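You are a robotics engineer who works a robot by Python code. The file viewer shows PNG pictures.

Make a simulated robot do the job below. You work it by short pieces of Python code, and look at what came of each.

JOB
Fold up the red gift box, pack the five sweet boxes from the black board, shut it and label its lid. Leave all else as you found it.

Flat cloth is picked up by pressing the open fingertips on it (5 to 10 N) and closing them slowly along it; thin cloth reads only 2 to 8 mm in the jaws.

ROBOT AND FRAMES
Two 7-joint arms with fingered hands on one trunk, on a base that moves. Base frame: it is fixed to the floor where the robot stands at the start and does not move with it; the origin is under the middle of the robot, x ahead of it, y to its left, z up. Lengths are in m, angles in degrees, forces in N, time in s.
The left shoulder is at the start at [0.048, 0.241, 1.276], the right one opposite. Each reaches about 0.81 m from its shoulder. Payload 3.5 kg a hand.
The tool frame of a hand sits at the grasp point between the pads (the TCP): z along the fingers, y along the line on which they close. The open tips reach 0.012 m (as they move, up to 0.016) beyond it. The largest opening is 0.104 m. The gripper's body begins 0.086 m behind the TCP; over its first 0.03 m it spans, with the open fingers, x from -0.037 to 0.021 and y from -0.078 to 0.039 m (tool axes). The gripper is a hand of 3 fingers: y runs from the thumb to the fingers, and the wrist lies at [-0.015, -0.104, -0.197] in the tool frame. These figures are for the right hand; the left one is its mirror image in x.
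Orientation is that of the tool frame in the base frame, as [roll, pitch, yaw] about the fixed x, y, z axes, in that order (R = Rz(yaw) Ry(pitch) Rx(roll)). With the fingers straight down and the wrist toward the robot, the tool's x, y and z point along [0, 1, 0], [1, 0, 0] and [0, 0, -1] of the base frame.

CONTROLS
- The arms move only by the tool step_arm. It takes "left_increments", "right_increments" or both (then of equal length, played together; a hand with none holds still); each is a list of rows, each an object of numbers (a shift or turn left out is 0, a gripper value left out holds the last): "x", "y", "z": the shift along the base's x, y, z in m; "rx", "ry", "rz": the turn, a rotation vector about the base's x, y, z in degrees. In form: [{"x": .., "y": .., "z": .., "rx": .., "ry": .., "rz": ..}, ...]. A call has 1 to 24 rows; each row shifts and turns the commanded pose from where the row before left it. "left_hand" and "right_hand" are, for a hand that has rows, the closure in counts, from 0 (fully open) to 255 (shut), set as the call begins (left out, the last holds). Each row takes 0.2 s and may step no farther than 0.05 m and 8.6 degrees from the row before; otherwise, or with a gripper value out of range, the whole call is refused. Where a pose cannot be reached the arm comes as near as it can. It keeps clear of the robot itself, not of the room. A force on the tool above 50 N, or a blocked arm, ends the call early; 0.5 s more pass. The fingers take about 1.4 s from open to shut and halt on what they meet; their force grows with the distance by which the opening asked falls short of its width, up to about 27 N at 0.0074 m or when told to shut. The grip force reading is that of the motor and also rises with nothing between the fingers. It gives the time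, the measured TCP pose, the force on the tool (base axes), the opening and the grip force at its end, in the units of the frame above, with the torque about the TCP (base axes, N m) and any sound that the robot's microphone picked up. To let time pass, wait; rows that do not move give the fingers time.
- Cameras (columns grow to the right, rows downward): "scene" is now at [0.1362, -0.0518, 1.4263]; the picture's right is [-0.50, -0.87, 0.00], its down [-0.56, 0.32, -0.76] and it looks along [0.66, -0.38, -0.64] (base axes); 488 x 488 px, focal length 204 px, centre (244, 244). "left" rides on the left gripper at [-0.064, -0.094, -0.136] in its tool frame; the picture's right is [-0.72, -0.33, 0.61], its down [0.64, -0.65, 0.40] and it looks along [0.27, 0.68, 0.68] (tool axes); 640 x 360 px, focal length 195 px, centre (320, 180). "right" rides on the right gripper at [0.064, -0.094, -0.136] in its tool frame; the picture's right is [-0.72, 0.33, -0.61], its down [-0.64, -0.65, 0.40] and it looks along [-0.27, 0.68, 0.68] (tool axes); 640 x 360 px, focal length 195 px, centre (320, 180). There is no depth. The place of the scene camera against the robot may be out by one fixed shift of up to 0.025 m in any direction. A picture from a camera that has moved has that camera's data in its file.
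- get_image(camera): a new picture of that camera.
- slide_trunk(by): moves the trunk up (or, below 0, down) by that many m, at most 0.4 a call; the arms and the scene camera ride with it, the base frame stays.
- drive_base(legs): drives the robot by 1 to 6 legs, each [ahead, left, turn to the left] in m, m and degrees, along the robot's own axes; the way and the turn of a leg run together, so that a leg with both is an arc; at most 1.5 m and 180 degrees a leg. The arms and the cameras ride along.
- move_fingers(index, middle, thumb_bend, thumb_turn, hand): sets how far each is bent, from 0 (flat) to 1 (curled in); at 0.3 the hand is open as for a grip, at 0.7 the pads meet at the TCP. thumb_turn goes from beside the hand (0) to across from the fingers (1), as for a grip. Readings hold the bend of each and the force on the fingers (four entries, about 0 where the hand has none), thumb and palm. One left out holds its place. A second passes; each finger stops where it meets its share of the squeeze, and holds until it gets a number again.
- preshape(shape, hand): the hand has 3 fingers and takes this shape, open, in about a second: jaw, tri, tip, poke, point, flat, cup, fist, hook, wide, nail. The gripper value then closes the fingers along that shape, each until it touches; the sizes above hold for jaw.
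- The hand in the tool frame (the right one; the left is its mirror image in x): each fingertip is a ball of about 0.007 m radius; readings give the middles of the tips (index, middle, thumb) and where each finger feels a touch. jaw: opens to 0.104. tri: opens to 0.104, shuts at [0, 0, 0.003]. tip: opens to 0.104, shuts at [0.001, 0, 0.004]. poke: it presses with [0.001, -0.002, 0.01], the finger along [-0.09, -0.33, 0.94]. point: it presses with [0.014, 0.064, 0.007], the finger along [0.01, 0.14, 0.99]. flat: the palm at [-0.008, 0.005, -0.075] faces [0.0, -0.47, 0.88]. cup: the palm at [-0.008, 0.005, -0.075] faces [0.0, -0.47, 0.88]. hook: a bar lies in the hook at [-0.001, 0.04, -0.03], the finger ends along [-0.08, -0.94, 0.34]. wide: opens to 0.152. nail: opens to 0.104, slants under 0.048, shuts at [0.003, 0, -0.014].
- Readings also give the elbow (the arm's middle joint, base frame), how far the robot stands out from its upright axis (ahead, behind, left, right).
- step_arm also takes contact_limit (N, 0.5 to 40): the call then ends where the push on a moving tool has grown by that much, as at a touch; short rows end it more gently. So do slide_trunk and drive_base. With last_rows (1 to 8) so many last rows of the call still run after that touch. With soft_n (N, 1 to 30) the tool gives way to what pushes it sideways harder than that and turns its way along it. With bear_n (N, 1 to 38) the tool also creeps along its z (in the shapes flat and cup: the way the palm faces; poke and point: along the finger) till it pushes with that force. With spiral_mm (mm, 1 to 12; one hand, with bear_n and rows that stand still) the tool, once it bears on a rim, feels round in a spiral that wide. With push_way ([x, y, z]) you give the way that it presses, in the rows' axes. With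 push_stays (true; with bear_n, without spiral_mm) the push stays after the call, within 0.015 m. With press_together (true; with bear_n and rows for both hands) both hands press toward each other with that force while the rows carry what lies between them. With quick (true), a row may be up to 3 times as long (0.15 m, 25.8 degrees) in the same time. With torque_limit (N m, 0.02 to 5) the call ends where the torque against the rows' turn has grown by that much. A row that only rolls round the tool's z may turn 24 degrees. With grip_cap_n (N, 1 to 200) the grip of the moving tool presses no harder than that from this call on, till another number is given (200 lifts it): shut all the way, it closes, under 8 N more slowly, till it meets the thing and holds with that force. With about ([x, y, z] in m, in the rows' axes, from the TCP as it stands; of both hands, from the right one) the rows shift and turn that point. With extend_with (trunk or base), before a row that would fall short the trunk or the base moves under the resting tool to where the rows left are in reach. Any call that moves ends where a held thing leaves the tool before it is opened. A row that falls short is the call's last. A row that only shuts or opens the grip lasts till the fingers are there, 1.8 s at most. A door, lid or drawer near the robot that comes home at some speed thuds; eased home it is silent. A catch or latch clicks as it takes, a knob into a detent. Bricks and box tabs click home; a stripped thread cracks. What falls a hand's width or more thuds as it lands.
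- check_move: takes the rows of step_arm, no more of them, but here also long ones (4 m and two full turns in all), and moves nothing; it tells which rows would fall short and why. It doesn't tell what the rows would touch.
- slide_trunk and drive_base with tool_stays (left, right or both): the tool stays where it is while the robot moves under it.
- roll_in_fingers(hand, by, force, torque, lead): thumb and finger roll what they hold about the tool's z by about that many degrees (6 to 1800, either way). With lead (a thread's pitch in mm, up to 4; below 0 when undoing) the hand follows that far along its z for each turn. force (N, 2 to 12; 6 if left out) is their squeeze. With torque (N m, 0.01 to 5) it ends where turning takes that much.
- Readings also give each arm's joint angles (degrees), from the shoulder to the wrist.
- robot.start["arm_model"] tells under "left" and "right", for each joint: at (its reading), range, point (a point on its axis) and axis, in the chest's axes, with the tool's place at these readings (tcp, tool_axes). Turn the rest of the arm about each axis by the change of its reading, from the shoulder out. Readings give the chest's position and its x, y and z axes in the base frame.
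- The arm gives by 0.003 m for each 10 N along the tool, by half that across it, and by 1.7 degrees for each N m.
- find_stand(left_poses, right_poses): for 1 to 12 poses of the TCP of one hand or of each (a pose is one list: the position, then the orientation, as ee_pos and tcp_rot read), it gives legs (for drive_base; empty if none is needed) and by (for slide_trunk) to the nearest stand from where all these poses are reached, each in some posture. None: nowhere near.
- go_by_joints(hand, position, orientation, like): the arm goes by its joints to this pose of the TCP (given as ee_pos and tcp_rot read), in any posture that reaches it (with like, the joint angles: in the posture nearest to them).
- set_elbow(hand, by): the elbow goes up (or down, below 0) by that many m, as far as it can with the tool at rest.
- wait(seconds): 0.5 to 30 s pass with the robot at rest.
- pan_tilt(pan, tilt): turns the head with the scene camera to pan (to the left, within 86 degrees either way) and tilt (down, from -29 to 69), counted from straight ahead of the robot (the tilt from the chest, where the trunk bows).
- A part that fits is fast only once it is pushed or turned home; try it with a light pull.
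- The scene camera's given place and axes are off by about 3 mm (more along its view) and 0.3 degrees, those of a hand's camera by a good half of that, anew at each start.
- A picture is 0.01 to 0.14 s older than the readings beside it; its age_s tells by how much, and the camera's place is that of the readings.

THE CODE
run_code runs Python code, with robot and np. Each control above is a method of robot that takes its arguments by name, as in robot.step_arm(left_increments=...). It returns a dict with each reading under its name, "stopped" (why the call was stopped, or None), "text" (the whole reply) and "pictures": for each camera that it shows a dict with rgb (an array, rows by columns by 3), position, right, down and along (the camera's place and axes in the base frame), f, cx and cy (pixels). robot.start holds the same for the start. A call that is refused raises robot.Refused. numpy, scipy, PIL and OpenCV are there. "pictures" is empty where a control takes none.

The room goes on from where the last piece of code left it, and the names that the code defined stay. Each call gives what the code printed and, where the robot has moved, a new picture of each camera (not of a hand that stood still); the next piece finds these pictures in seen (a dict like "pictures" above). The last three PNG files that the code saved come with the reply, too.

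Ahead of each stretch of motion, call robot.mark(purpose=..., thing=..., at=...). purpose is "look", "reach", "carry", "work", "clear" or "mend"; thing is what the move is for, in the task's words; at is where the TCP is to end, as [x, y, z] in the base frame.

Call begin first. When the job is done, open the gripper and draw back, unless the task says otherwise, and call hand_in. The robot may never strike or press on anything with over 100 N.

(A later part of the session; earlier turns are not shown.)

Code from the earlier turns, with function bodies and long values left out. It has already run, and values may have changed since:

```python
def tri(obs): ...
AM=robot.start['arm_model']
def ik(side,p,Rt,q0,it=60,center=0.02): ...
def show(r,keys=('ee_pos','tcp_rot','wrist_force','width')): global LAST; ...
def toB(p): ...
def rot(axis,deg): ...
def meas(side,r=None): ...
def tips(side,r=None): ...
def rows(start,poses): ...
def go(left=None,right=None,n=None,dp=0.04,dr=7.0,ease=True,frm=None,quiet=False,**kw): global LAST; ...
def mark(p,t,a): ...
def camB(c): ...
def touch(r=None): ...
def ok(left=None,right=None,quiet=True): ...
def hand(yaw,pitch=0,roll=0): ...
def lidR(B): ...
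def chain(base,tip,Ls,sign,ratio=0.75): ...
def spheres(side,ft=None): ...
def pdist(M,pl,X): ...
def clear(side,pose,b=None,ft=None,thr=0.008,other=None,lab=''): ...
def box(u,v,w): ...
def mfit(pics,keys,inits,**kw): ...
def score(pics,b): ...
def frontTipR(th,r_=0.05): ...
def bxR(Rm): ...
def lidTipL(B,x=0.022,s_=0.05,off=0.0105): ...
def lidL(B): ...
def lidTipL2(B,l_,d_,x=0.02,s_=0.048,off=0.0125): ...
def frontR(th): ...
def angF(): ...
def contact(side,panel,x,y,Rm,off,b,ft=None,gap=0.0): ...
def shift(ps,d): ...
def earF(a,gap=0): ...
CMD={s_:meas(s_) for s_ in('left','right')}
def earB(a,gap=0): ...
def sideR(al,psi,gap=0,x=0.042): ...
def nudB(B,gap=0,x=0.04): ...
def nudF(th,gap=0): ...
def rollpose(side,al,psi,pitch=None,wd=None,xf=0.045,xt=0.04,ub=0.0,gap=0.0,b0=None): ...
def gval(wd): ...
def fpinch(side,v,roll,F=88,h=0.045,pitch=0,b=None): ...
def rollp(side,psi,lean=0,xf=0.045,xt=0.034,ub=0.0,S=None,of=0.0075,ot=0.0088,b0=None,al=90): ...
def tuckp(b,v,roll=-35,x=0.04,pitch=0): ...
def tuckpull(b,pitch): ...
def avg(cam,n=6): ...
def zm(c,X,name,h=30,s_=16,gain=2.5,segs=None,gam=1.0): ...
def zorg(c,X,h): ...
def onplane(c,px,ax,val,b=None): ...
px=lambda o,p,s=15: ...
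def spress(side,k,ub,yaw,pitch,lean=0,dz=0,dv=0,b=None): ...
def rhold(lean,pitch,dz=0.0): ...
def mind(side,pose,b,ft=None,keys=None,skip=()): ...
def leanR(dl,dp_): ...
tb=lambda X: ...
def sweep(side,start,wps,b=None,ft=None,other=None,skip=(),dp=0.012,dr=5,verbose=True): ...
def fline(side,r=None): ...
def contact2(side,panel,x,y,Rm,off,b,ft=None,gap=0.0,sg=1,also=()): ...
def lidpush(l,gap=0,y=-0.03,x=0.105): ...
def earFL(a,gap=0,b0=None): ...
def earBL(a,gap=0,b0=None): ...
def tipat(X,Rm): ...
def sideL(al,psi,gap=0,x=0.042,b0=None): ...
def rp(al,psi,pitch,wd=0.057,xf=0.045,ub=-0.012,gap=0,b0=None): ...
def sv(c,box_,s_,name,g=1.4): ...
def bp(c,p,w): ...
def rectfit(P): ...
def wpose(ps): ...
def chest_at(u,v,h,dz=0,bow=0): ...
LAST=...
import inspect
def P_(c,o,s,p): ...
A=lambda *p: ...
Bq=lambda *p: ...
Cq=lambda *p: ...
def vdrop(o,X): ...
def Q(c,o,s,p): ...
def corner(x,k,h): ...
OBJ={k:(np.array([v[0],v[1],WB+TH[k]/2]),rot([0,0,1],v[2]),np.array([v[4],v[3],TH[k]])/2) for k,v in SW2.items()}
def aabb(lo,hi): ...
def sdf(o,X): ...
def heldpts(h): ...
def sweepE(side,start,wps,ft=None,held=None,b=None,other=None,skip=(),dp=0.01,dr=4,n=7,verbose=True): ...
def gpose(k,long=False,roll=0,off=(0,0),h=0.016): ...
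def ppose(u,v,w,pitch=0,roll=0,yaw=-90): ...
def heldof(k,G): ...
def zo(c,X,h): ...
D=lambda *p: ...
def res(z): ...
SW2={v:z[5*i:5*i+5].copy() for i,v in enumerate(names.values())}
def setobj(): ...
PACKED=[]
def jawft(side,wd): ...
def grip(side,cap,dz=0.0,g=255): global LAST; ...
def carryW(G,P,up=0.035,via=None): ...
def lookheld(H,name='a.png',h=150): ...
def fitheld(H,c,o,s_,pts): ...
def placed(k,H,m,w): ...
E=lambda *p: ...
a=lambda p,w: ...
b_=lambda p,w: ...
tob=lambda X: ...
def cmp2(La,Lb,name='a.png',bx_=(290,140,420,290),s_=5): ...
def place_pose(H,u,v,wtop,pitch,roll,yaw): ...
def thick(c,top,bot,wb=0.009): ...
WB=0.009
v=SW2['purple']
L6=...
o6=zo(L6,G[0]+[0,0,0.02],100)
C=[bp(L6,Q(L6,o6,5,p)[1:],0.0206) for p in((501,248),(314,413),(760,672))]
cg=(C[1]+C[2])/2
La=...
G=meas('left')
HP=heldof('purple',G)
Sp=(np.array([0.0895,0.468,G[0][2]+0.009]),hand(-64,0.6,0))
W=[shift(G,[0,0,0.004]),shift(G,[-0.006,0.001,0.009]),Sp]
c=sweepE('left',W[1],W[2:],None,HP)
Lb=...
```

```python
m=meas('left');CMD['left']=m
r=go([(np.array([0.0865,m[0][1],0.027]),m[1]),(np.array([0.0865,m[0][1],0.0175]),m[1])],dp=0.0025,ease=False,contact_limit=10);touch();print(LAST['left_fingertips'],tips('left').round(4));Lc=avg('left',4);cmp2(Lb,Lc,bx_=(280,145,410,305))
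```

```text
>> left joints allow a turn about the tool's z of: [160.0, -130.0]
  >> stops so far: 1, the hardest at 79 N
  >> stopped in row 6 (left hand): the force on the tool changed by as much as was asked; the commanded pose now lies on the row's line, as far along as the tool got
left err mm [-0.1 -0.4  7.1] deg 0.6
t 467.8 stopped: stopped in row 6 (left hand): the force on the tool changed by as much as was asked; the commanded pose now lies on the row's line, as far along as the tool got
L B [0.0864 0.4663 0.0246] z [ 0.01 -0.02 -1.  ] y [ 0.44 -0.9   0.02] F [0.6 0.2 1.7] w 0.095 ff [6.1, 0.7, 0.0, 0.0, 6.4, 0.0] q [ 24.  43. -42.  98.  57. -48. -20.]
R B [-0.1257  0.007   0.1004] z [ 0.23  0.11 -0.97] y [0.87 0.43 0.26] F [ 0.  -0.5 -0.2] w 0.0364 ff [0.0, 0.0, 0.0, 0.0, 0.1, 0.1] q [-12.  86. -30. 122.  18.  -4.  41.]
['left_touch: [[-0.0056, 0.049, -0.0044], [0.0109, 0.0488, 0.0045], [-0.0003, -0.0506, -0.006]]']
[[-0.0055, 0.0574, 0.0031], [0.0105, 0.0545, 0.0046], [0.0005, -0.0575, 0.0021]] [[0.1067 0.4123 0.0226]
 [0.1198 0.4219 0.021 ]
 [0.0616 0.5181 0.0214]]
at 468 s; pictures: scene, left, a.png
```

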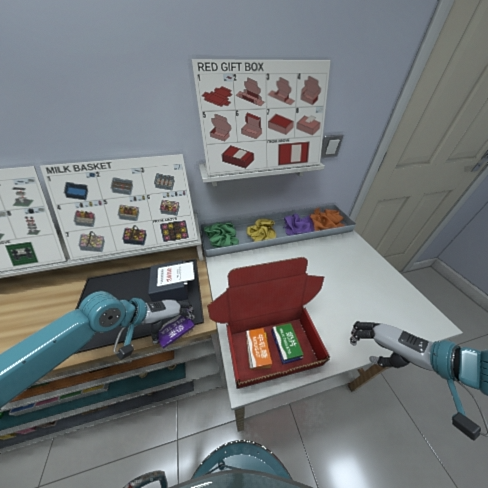

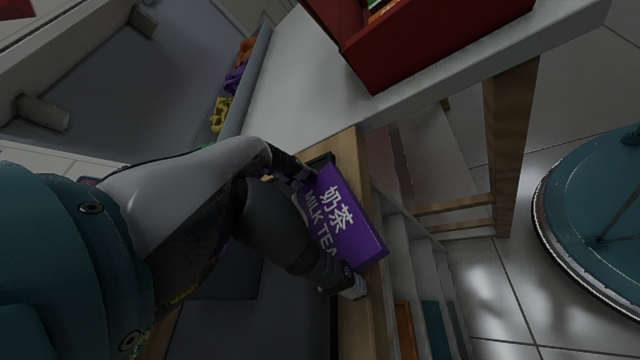

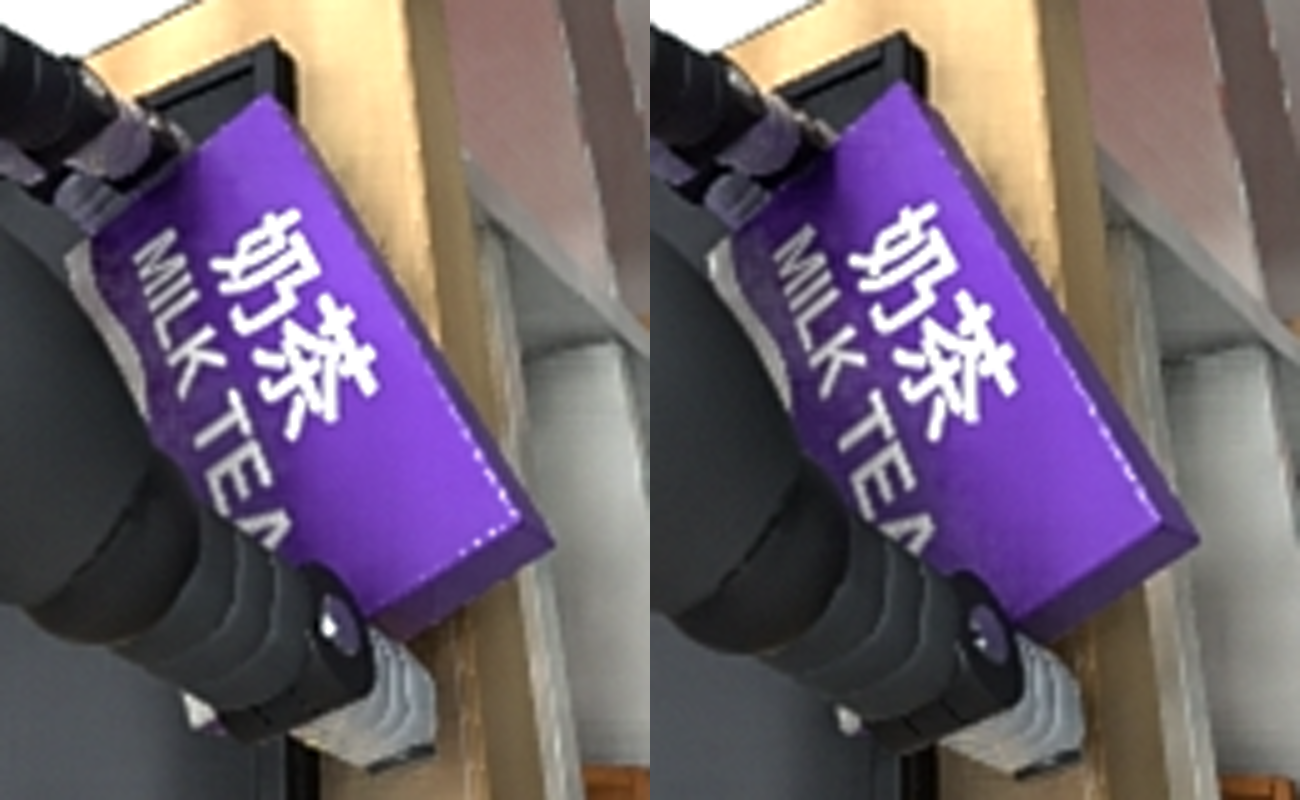

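```python
print(HP[0],(HP[1]).round(2))
pts=[((-1,-1,1),(252,82)),((-1,1,1),(515,517)),((-1,1,-1),(549,540)),((1,-1,1),(55,260)),((1,1,1),(193,716))]
HP2=fitheld(HP,Lc,(280,145),5,pts)
print(HP2[0]);
for sg in((0,-1,1),(0,1,1),(-1,0,1),(1,0,1)): print(sg,(HP2[0]+HP2[1]@(HP2[2]*sg)).round(4))
sv(Lc,(280,150,400,310),7,'a.png',3.2)
```

```text
[ 0.0003 -0.0001  0.0069] [[ 1.    0.    0.  ]
 [ 0.   -1.    0.02]
 [ 0.   -0.02 -1.  ]]
[0.9 1.7 0.8] [-1.2  1.9  0.8] [ 0.9  0.3  0.   0.3 -0.9 -1.4 -0.1 -1.   0.4  1.6]
[0.0012 0.0016 0.0077]
(0, -1, 1) [0.0003 0.0521 0.0018]
(0, 1, 1) [ 0.0018 -0.0489  0.0019]
(-1, 0, 1) [-0.0289  0.0011  0.0028]
(1, 0, 1) [0.031  0.002  0.0009]
at 468 s; pictures: a.png
```

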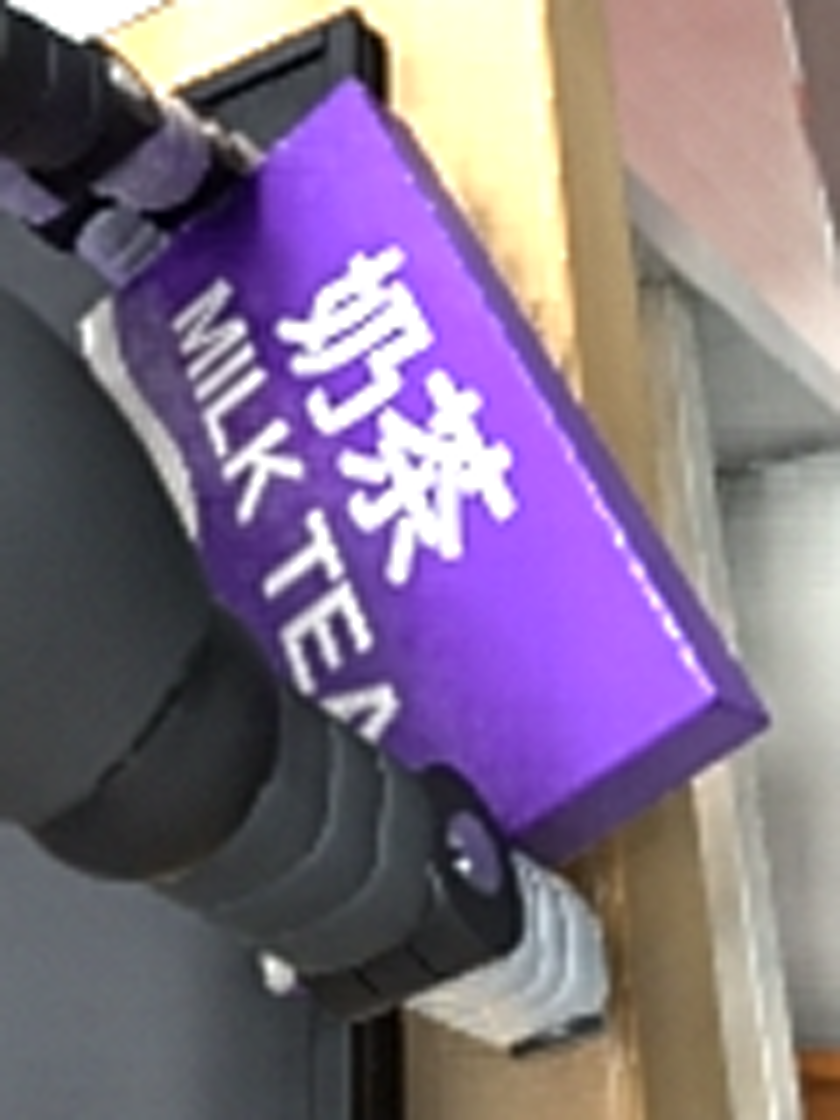

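```python
m=meas('left');CMD['left']=m
mark('mend','purple sweet box',m[0]+[0.0015,0,-0.003])
r=go([shift(m,[0.0015,0,0.0])],quiet=True,grip_cap_n=200,left_hand=int(255*(1-0.108/0.152)),n=3);touch();print(LAST['left_fingertips'],LAST['left_width'])
r=robot.preshape(shape='jaw',hand='left');show(r);touch();print(LAST['left_fingertips'])
Ld=avg('left',4);cmp2(Lc,Ld,bx_=(280,145,410,305))
```

```text
>> left joints allow a turn about the tool's z of: [160.0, -130.0]
  >> heard: thud
  >> stops so far: 1, the hardest at 79 N
[]
[[-0.0047, 0.0556, 0.0029], [0.0103, 0.0619, 0.0033], [-0.0003, -0.0621, 0.0011]] 0.104
t 470.7 stopped: None
L B [0.0884 0.4672 0.0241] z [-0.   -0.01 -1.  ] y [ 0.44 -0.9   0.01] F [-0.3  0.  -0.3] w 0.0978 ff [0.0, 0.0, 0.0, 0.1, 0.0, 0.0] q [ 24.  43. -42.  98.  57. -49. -19.]
R B [-0.1255  0.007   0.1002] z [ 0.23  0.11 -0.97] y [0.87 0.43 0.26] F [ 0.8 -0.2  0. ] w 0.0364 ff [0.1, 0.1, 0.1, 0.0, 0.0, 0.0] q [-12.  86. -30. 122.  18.  -4.  41.]
[]
[[-0.0057, 0.0546, 0.0044], [0.0108, 0.0603, 0.0039], [-0.0001, -0.06, 0.001]]
at 471 s; pictures: scene, a.png
```

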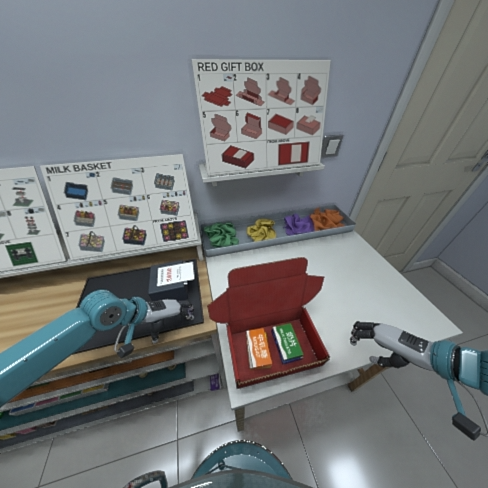

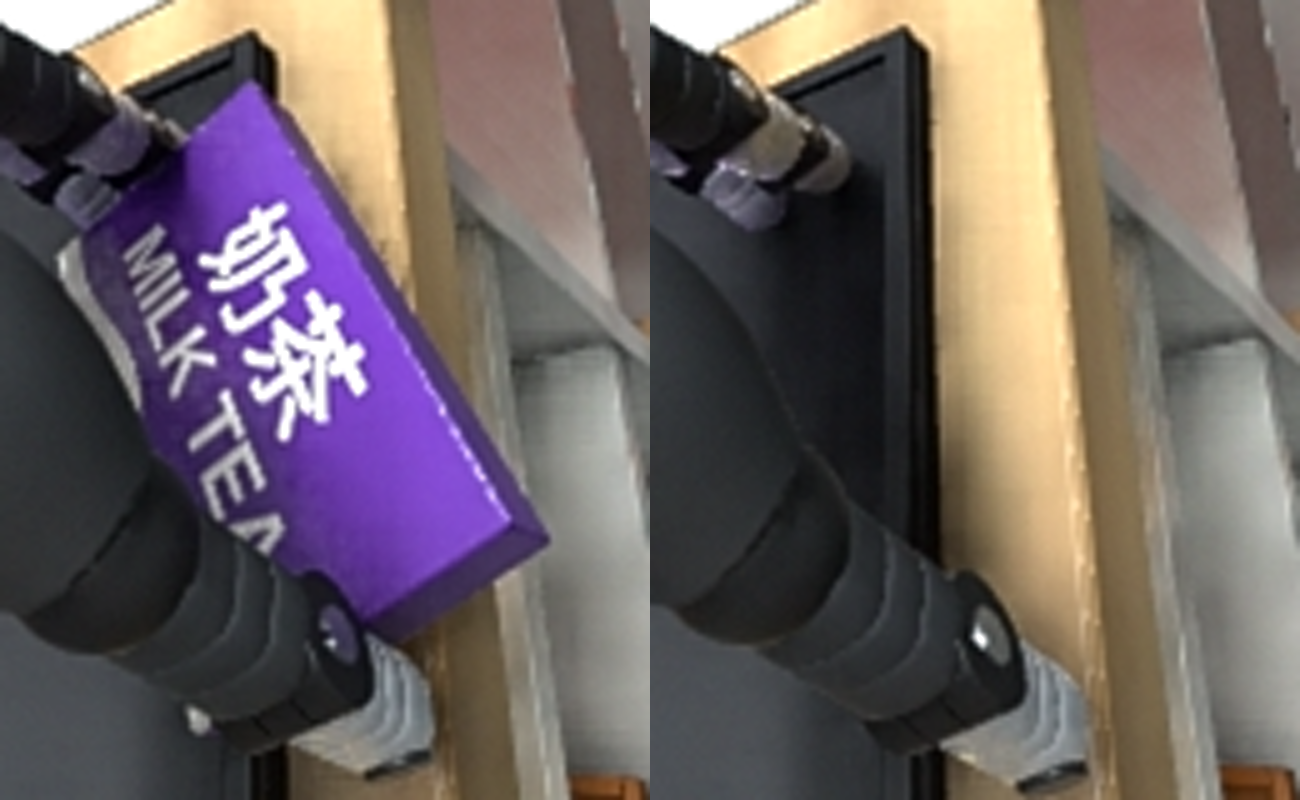

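```python
Sx=avg('scene',16);Lx=avg('left',8);Rx=avg('right',8)
sv(Sx,(150,330,290,470),7,'a.png',1.5);sv(Lx,(0,0,640,360),1.8,'b.png',2.2);sv(Rx,(0,0,640,360),1.8,'c.png',1.4)
print(bp(Sx,(214,382),-0.79))
```

```text
[ 0.1344  0.4219 -0.79  ]
at 471 s; pictures: a.png, b.png, c.png
```

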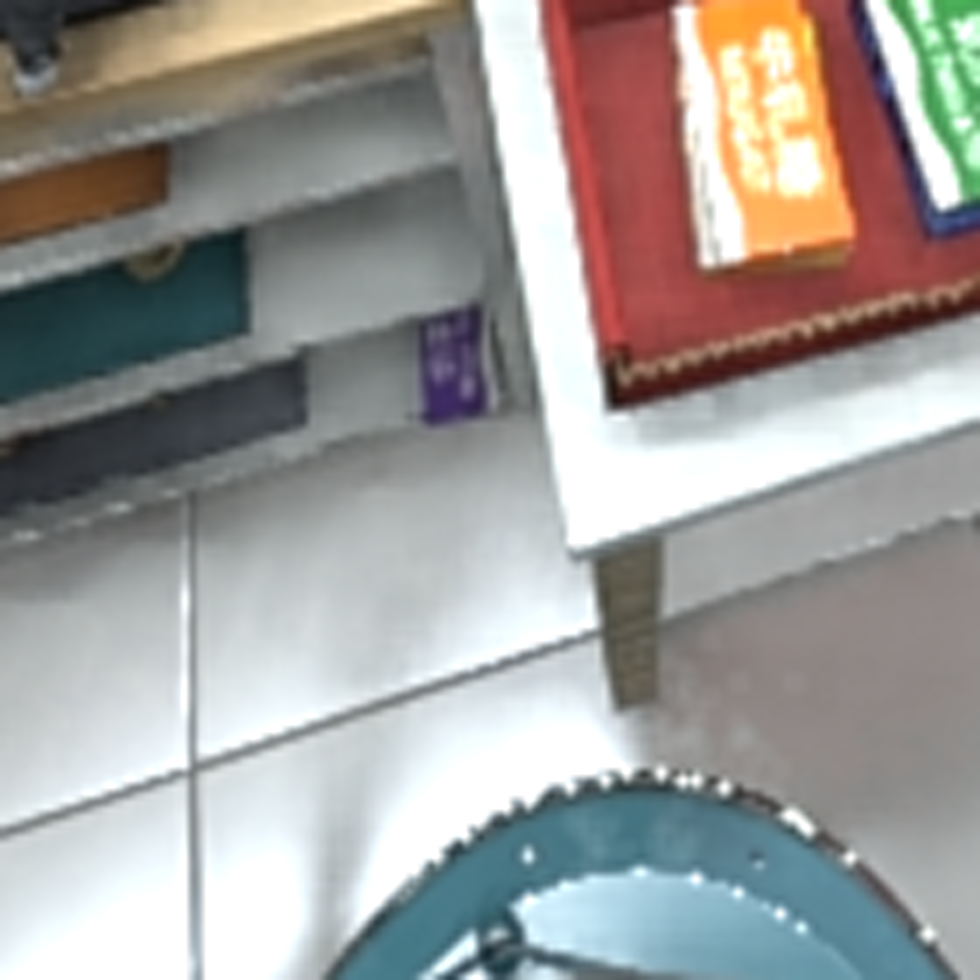

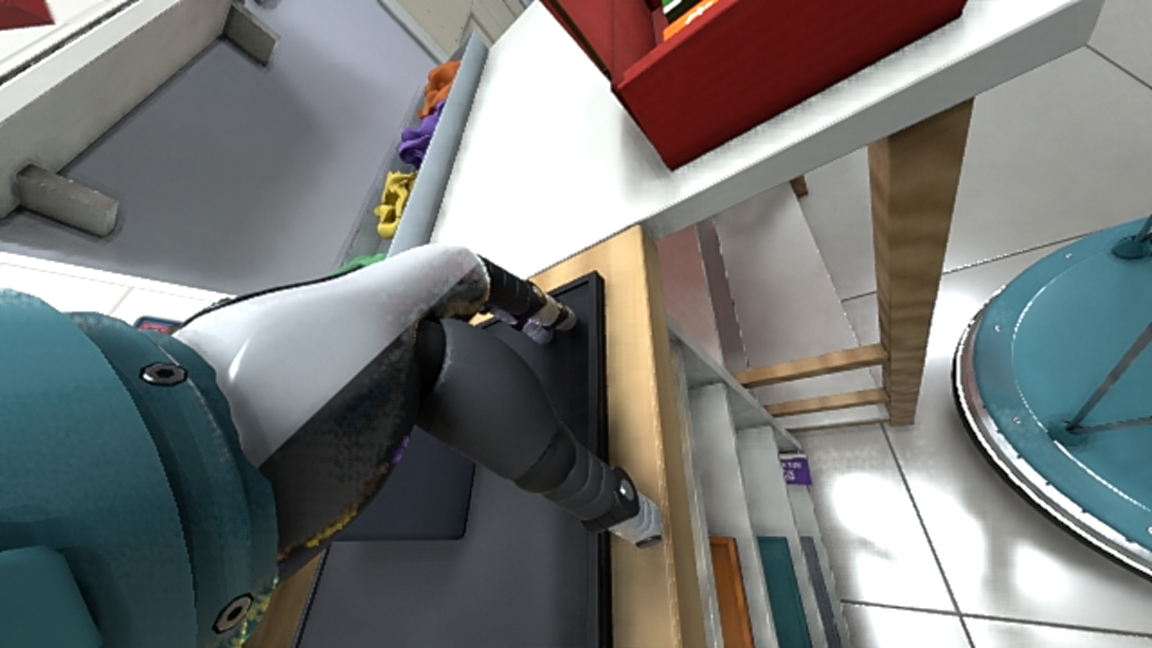

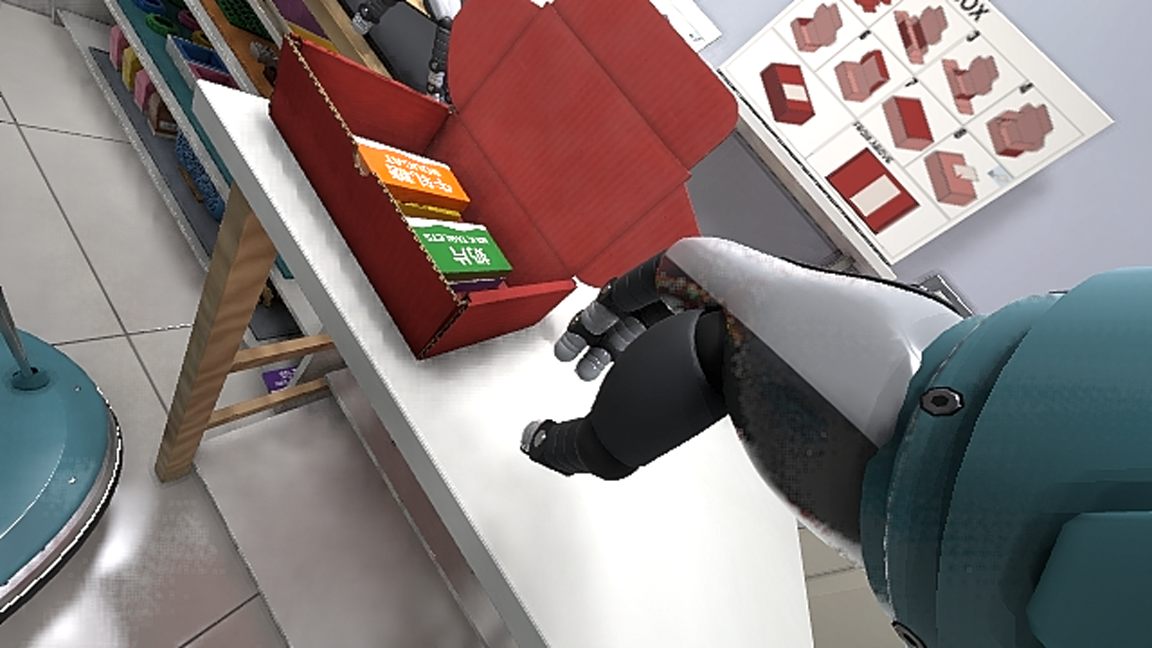

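```python
Lx=avg('left',20);Rx=avg('right',20);Sx=avg('scene',24)
sv(Sx,(185,345,235,400),20,'a.png',1.6);sv(Lx,(385,195,465,320),9,'b.png',2.2);sv(Rx,(125,165,195,240),14,'c.png',1.6)
```

```text
at 471 s; pictures: a.png, b.png, c.png
```

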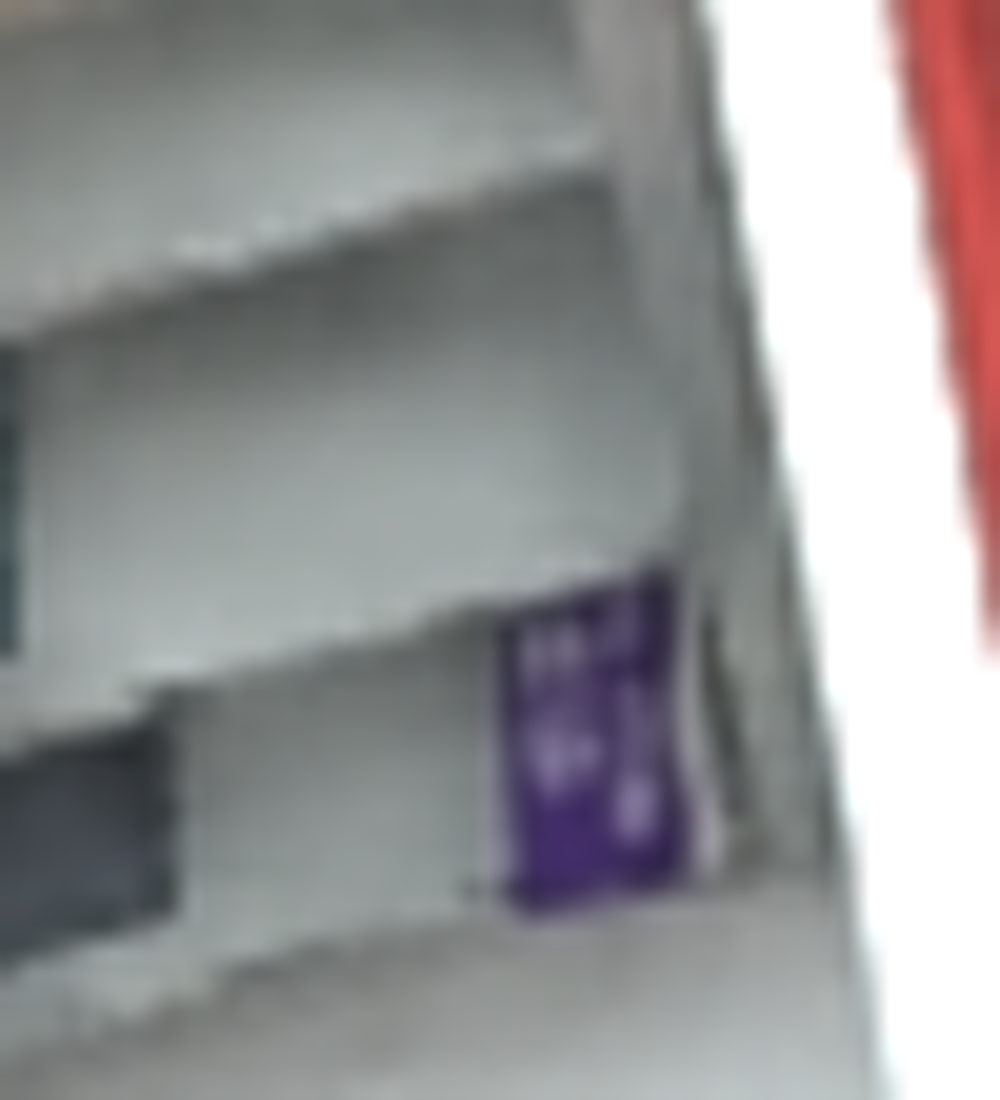

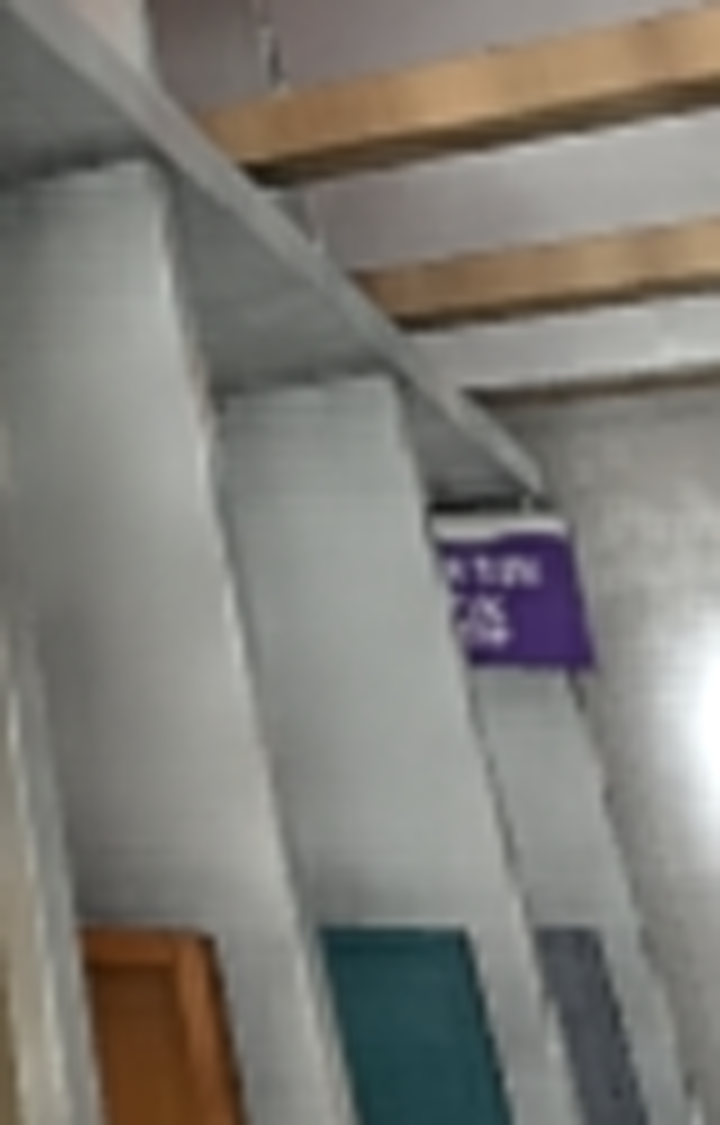

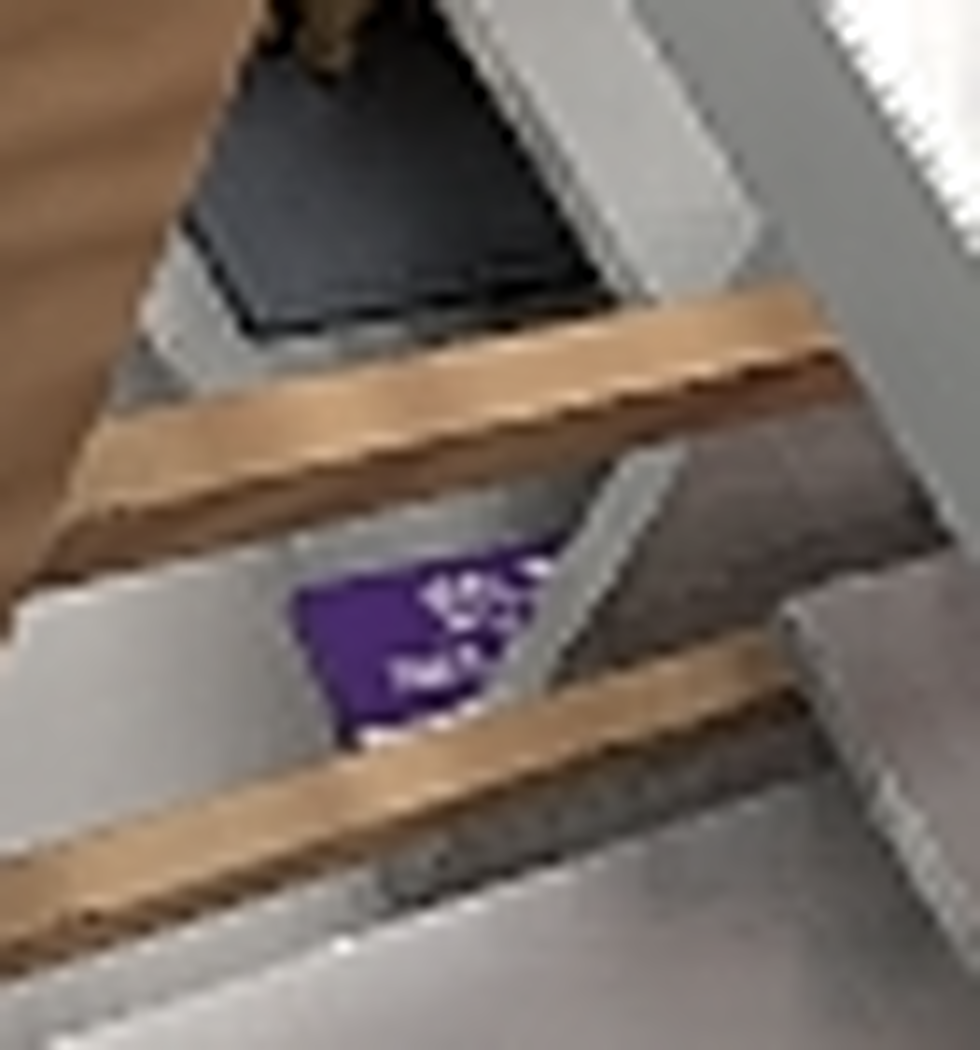

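```python
sA=lambda *p:Q(Sx,(185,345),20,p);lB=lambda *p:Q(Lx,(385,195),9,p);rC=lambda *p:Q(Rx,(125,165),14,p)
for k,o in {'pu front-left':[sA(512,915),lB(595,667),rC(292,592)],'pu front-right':[sA(725,875),lB(563,520)],'shelf2 FR':[sA(690,555),lB(392,378)],'shelf3 FR':[sA(610,165),lB(155,162)],'grey tray FR':[sA(180,912),lB(597,928),rC(250,335)],'teal tray FR':[sA(20,655),lB(465,930)],'side foot':[sA(810,875),lB(543,490)]}.items():
    X,e=tri(o);print(k,toB(X).round(3),'z',round(X[2],3),np.round(np.array(e)*1000,1))
X,e=tri([Q(Sx,(150,330),7,(660,705)),Q(Lx,(0,0),1.8,(914,424)),Q(Rx,(0,0),1.8,(160,482))]);print('leg',toB(X),X[2],e)
```

```text
pu front-left [ 0.086  0.442 -0.739] z 0.059 [2.9 3.7 3. ]
pu front-right [ 0.083  0.385 -0.736] z 0.062 [2.2 2.2]
shelf2 FR [ 0.094  0.374 -0.503] z 0.295 [2.7 2.7]
shelf3 FR [ 0.096  0.372 -0.266] z 0.532 [1.5 1.5]
grey tray FR [ 0.111  0.533 -0.744] z 0.054 [2.5 3.5 3. ]
teal tray FR [ 0.111  0.532 -0.5  ] z 0.298 [2.3 2.3]
side foot [ 0.093  0.363 -0.798] z -0.0 [3.5 3.5]
leg [-0.1085  0.3134 -0.8421] -0.044058039125108105 [0.012107334083765749, 0.009714966090313163, 0.0043152690144780724]
at 471 s; pictures: none, as the robot has not moved
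```

```python
def fs(side,poses):
    r=robot.find_stand(**{side+'_poses':[wpose(p) for p in poses]});return r['text'].replace('\n',' ')[:200]
for z_ in(0.06,0.10,0.15,0.2):
  for lab,Rm in(('p0',hand(0,0)),('p-25',hand(0,-25)),('p25',hand(0,25)),('y-90 r20',hand(-90,0,20))):
    print(z_,lab,fs('left',[(np.array([0.10,0.415,z_-0.798]),Rm)]))
print({k:(v if not hasattr(v,'shape') else v.shape) for k,v in robot.start.items() if k not in('pictures','arm_model','text')})
```

```text
0.06 p0 legs: None by: None
0.06 p-25 legs: None by: None
0.06 p25 legs: None by: None
0.06 y-90 r20 legs: None by: None
0.1 p0 legs: None by: None
0.1 p-25 legs: None by: None
0.1 p25 legs: None by: None
0.1 y-90 r20 legs: None by: None
0.15 p0 legs: None by: None
0.15 p-25 legs: None by: None
0.15 p25 legs: None by: None
0.15 y-90 r20 legs: None by: None
0.2 p0 legs: None by: None
0.2 p-25 legs: [[0.15, 0.3, 0.0], [0.0, 0.0, -90.0]] by: -0.3
0.2 p25 legs: None by: None
0.2 y-90 r20 legs: None by: None
{'stopped': None, 'time_s': 0.0, 'left_ee_pos': [0.5348, -0.0145, 1.1022], 'left_tcp_rot': [180.0, 0.0, 90.0], 'left_wrist_force': [0.8, 0.1, -0.2], 'left_wrist_torque': [-0.01, 0.02, 0.0], 'left_width': 0.1036, 'left_finger_force': 0.0, 'left_shape': 'jaw', 'left_bend': [0.3, 0.3, 0.3, 0.97], 'left_finger forces': [0.0, 0.0, 0.0, 0.0, 0.0, 0.1], 'left_fingertips': [[-0.0059, 0.0577, 0.0035], [0.0108, 0.0595, 0.0041], [-0.0004, -0.0587, 0.003]], 'left_joint angles': [62.6, -5.0, -43.8, 89.7, 11.7, -108.3, 46.6], 'left_elbow': [0.3126, 0.1944, 1.1367], 'right_ee_pos': [0.311, -0.3552, 0.9611], 'right_tcp_rot': [180.0, 0.1, 90.1], 'right_wrist_force': [-0.3, 0.5, 0.3], 'right_wrist_torque': [-0.02, 0.01, -0.01], 'right_width': 0.1035, 'right_finger_force': 0.0, 'right_shape': 'jaw', 'right_bend':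 [0.3, 0.3, 0.3, 0.97], 'right_finger forces': [0.0, 0.0, 0.0, 0.1, 0.1, 0.1], 'right_fingertips': [[0.0058, 0.0571, 0.0031], [-0.0107, 0.0584, 0.0042], [-0.0003, -0.0591, 0.0022]], 'right_joint angles': [-34.2, 49.7, 24.4, 143.6, 37.7, -69.7, 29.0], 'right_elbow': [-0.0486, -0.4744, 1.1147], 'trunk travel left (down, up)': [-0.372, 0.383], 'robot x, y, heading': [-0.0, -0.004, 0.1], 'stands out': [0.61, 0.24, 0.3, 0.555], 'chest position': [0.0273, 0.0002, 1.2778], 'chest axes': [[0.997, 0.0, -0.0774], [0.0, 1.0, 0.0], [0.0774, 0.0, 0.997]], 'head pan, tilt': [-29.9, 40.1]}
at 471 s; pictures: scene
```

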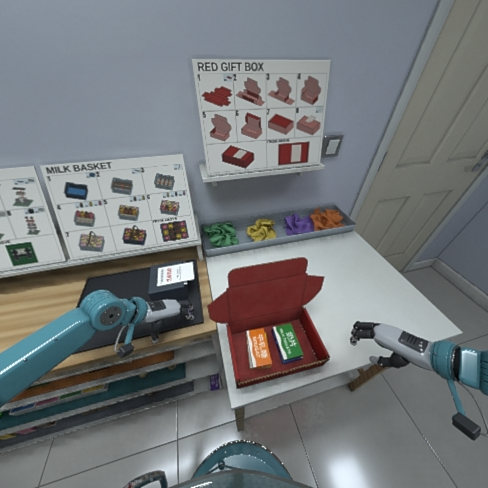

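```python
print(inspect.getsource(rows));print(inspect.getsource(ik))
for s in('left',):
    for k,v_ in AM[s].items(): print(k,np.round(np.array(v_),3).tolist())
x0,y0,h0=LAST['robot x, y, heading'];rb=toB([x0,y0,0.798]);hb=h0-5.95;print(rb,hb)
def probe(side,fw,lat,z_,Rr):
    Rz=rot([0,0,1],hb);p=rb+Rz@[fw,lat,0];p[2]=z_-0.798;m=meas(side)
    r=robot.check_move(**{side+'_increments':rows(m,[(p,Rz@Rr)])});return r['text']
print(probe('left',0.25,0.35,0.15,hand(0,-20)))
print(probe('left',0.25,0.35,0.06,hand(0,-20)))
```

```text
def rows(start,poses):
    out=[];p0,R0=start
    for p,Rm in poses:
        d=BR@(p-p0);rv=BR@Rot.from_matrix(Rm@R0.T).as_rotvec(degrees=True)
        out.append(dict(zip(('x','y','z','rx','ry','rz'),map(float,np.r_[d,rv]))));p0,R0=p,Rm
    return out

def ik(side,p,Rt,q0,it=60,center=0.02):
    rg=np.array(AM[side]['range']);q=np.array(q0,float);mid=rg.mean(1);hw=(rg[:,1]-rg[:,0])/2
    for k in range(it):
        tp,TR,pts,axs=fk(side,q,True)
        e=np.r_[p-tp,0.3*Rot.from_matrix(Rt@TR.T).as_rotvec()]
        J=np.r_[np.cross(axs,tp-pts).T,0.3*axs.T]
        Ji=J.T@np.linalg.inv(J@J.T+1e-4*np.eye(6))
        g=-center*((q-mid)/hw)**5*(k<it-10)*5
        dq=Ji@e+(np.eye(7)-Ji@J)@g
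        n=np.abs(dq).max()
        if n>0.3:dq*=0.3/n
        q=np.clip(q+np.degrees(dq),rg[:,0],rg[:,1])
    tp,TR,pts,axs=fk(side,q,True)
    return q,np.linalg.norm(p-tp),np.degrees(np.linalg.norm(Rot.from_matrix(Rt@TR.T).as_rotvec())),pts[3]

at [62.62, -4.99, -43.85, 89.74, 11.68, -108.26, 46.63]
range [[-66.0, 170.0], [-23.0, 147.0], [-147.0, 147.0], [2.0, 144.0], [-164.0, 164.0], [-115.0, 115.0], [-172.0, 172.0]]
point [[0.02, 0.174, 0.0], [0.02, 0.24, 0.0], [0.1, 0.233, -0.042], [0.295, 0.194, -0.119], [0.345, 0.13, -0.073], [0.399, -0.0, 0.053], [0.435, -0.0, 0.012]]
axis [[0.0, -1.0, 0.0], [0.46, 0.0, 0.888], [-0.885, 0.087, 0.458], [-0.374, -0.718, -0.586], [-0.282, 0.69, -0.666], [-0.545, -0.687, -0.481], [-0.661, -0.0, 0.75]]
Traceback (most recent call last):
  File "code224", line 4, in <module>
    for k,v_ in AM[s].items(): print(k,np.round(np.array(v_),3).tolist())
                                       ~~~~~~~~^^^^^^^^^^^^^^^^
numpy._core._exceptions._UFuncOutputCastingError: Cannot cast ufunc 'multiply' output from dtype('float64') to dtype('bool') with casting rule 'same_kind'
at 471 s; pictures: none, as the robot has not moved
```

```python
print({k:v_ for k,v_ in AM['left'].items() if k not in('point','axis','range','at')})
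x0,y0,h0=LAST['robot x, y, heading'];rb=toB([x0,y0,0.798]);hb=h0-5.95;print(rb,hb)
def probe(side,fw,lat,z_,Rr):
    Rz=rot([0,0,1],hb);p=rb+Rz@[fw,lat,0];p[2]=z_-0.798;m=meas(side)
    r=robot.check_move(**{side+'_increments':rows(m,[(p,Rz@Rr)])});return r['text']
print(probe('left',0.25,0.35,0.25,hand(0,-20)))
print(probe('left',0.25,0.35,0.15,hand(0,-20)))
print(probe('left',0.25,0.35,0.06,hand(0,-20)))
```

```text
{'slides': [False, False, False, False, False, False, False], 'tcp': [0.518, -0.0152, -0.1355], 'tool_axes': [[0.0, 1.0, 0.0003], [0.9971, 0.0, 0.0765], [0.0765, 0.0003, -0.9971]]}
[-0.3919  0.3789  0.    ] -14.05
left hand would fall short: row 1 (row 1: the arm is stretched; short by 0.319 m and 28.0 degrees; the last pose is in reach with the trunk moved by -0.3 m; with extend_with the robot looks for a place from which the rows are in reach)
left fingertips at the last pose, as now bent (base frame): [[0.478, 0.273, 0.227], [0.486, 0.29, 0.225], [0.373, 0.294, 0.269]]
left hand would fall short: row 1 (row 1: the arm is stretched; short by 0.428 m and 32.0 degrees; the last pose is in reach with the trunk moved by -0.35 m; with extend_with the robot looks for a place from which the rows are in reach)
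left fingertips at the last pose, as now bent (base frame): [[0.478, 0.273, 0.127], [0.486, 0.29, 0.125], [0.373, 0.294, 0.169]]
left hand would fall short: row 1 (row 1: the arm is stretched; short by 0.524 m and 35.0 degrees; no clear posture reaches the last pose from here; with extend_with the robot looks for a place from which the rows are in reach)
left fingertips at the last pose, as now bent (base frame): [[0.478, 0.273, 0.037], [0.486, 0.29, 0.035], [0.373, 0.294, 0.079]]
at 471 s; pictures: scene
```

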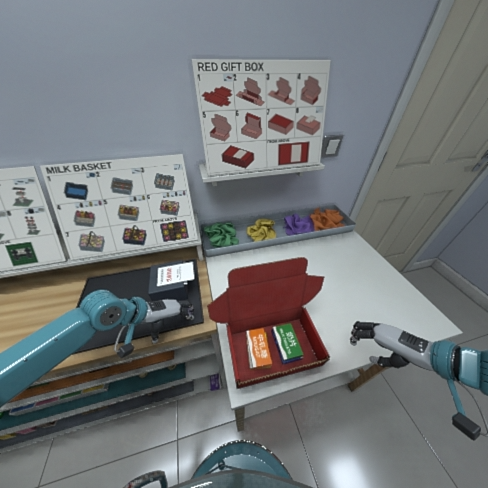

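```python
import re,time
def reach(side,fw,lat,z_,Rr):
    t=probe(side,fw,lat,z_,Rr).split('\n')[0];m_=re.search(r'trunk moved by (-?[\d.]+)',t);return (float(m_.group(1)) if m_ else None),t
def lowest(side,fw,lat,Rr,lo=0.0,hi=0.32):
    last=None
    for i in range(6):
        mid=(lo+hi)/2;b_,t=reach(side,fw,lat,mid,Rr)
        if b_ is None: lo=mid
        else: hi=mid;last=b_
    return round(hi,3),last
t0=time.time()
for fw,lat in((0.05,0.34),(0.15,0.32),(0.25,0.26),(0.35,0.24),(0.45,0.24)):
    print(fw,lat,lowest('left',fw,lat,hand(0,-24)),round(time.time()-t0))
```

```text
0.05 0.34 (0.145, -0.35) 3
0.15 0.32 (0.125, -0.35) 6
0.25 0.26 (0.12, -0.35) 10
0.35 0.24 (0.135, -0.35) 13
0.45 0.24 (0.17, -0.35) 16
at 471 s; pictures: scene
```

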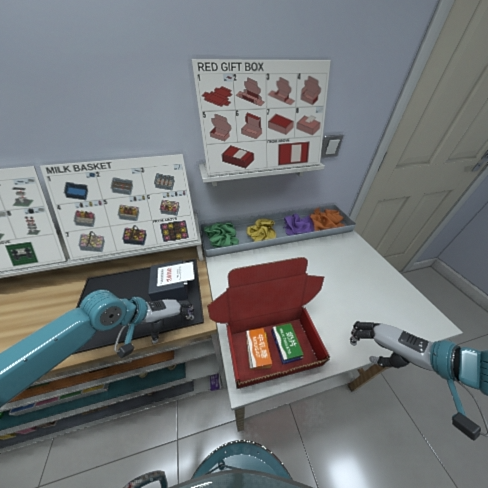

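```python
def onv(c,px,val,ax=1):
    cb=camB(c);d=cb['along']+cb['right']*(px[0]-cb['cx'])/cb['f']+cb['down']*(px[1]-cb['cy'])/cb['f'];X=cb['position']+d*(val-cb['position'][ax])/d[ax];return X+[0,0,0.798]
for lab,pl,pr in(('upper rail',lB(500,75),[rC(400,400),rC(400,470)]),('lower rail',lB(550,258),[rC(400,770),rC(400,825)])):
    for vv in(0.31,0.32,0.33,0.34): print(lab,vv,onv(Lx,pl[1:],vv).round(3),[onv(Rx,p[1:],vv).round(3) for p in pr])
sv(Lx,(400,40,600,260),5,'a.png',2.2);sv(Rx,(60,90,220,290),5,'b.png',1.5)
print(camB(Lx)['position'],camB(Rx)['position'])
```

```text
upper rail 0.31 [0.034 0.31  0.381] [array([-0.021,  0.31 ,  0.42 ]), array([-0.014,  0.31 ,  0.39 ])]
upper rail 0.32 [0.032 0.32  0.408] [array([-0.013,  0.32 ,  0.401]), array([-0.006,  0.32 ,  0.37 ])]
upper rail 0.33 [0.03  0.33  0.434] [array([-0.005,  0.33 ,  0.382]), array([0.002, 0.33 , 0.35 ])]
upper rail 0.34 [0.027 0.34  0.461] [array([0.003, 0.34 , 0.363]), array([0.011, 0.34 , 0.33 ])]
lower rail 0.31 [0.052 0.31  0.183] [array([0.021, 0.31 , 0.231]), array([0.029, 0.31 , 0.195])]
lower rail 0.32 [0.049 0.32  0.218] [array([0.03 , 0.32 , 0.205]), array([0.038, 0.32 , 0.168])]
lower rail 0.33 [0.046 0.33  0.254] [array([0.04, 0.33, 0.18]), array([0.048, 0.33 , 0.141])]
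lower rail 0.34 [0.043 0.34  0.29 ] [array([0.049, 0.34 , 0.154]), array([0.058, 0.34 , 0.115])]
[-0.0127  0.5264  0.1584] [-0.2678  0.006   0.2076]
at 471 s; pictures: a.png, b.png
```

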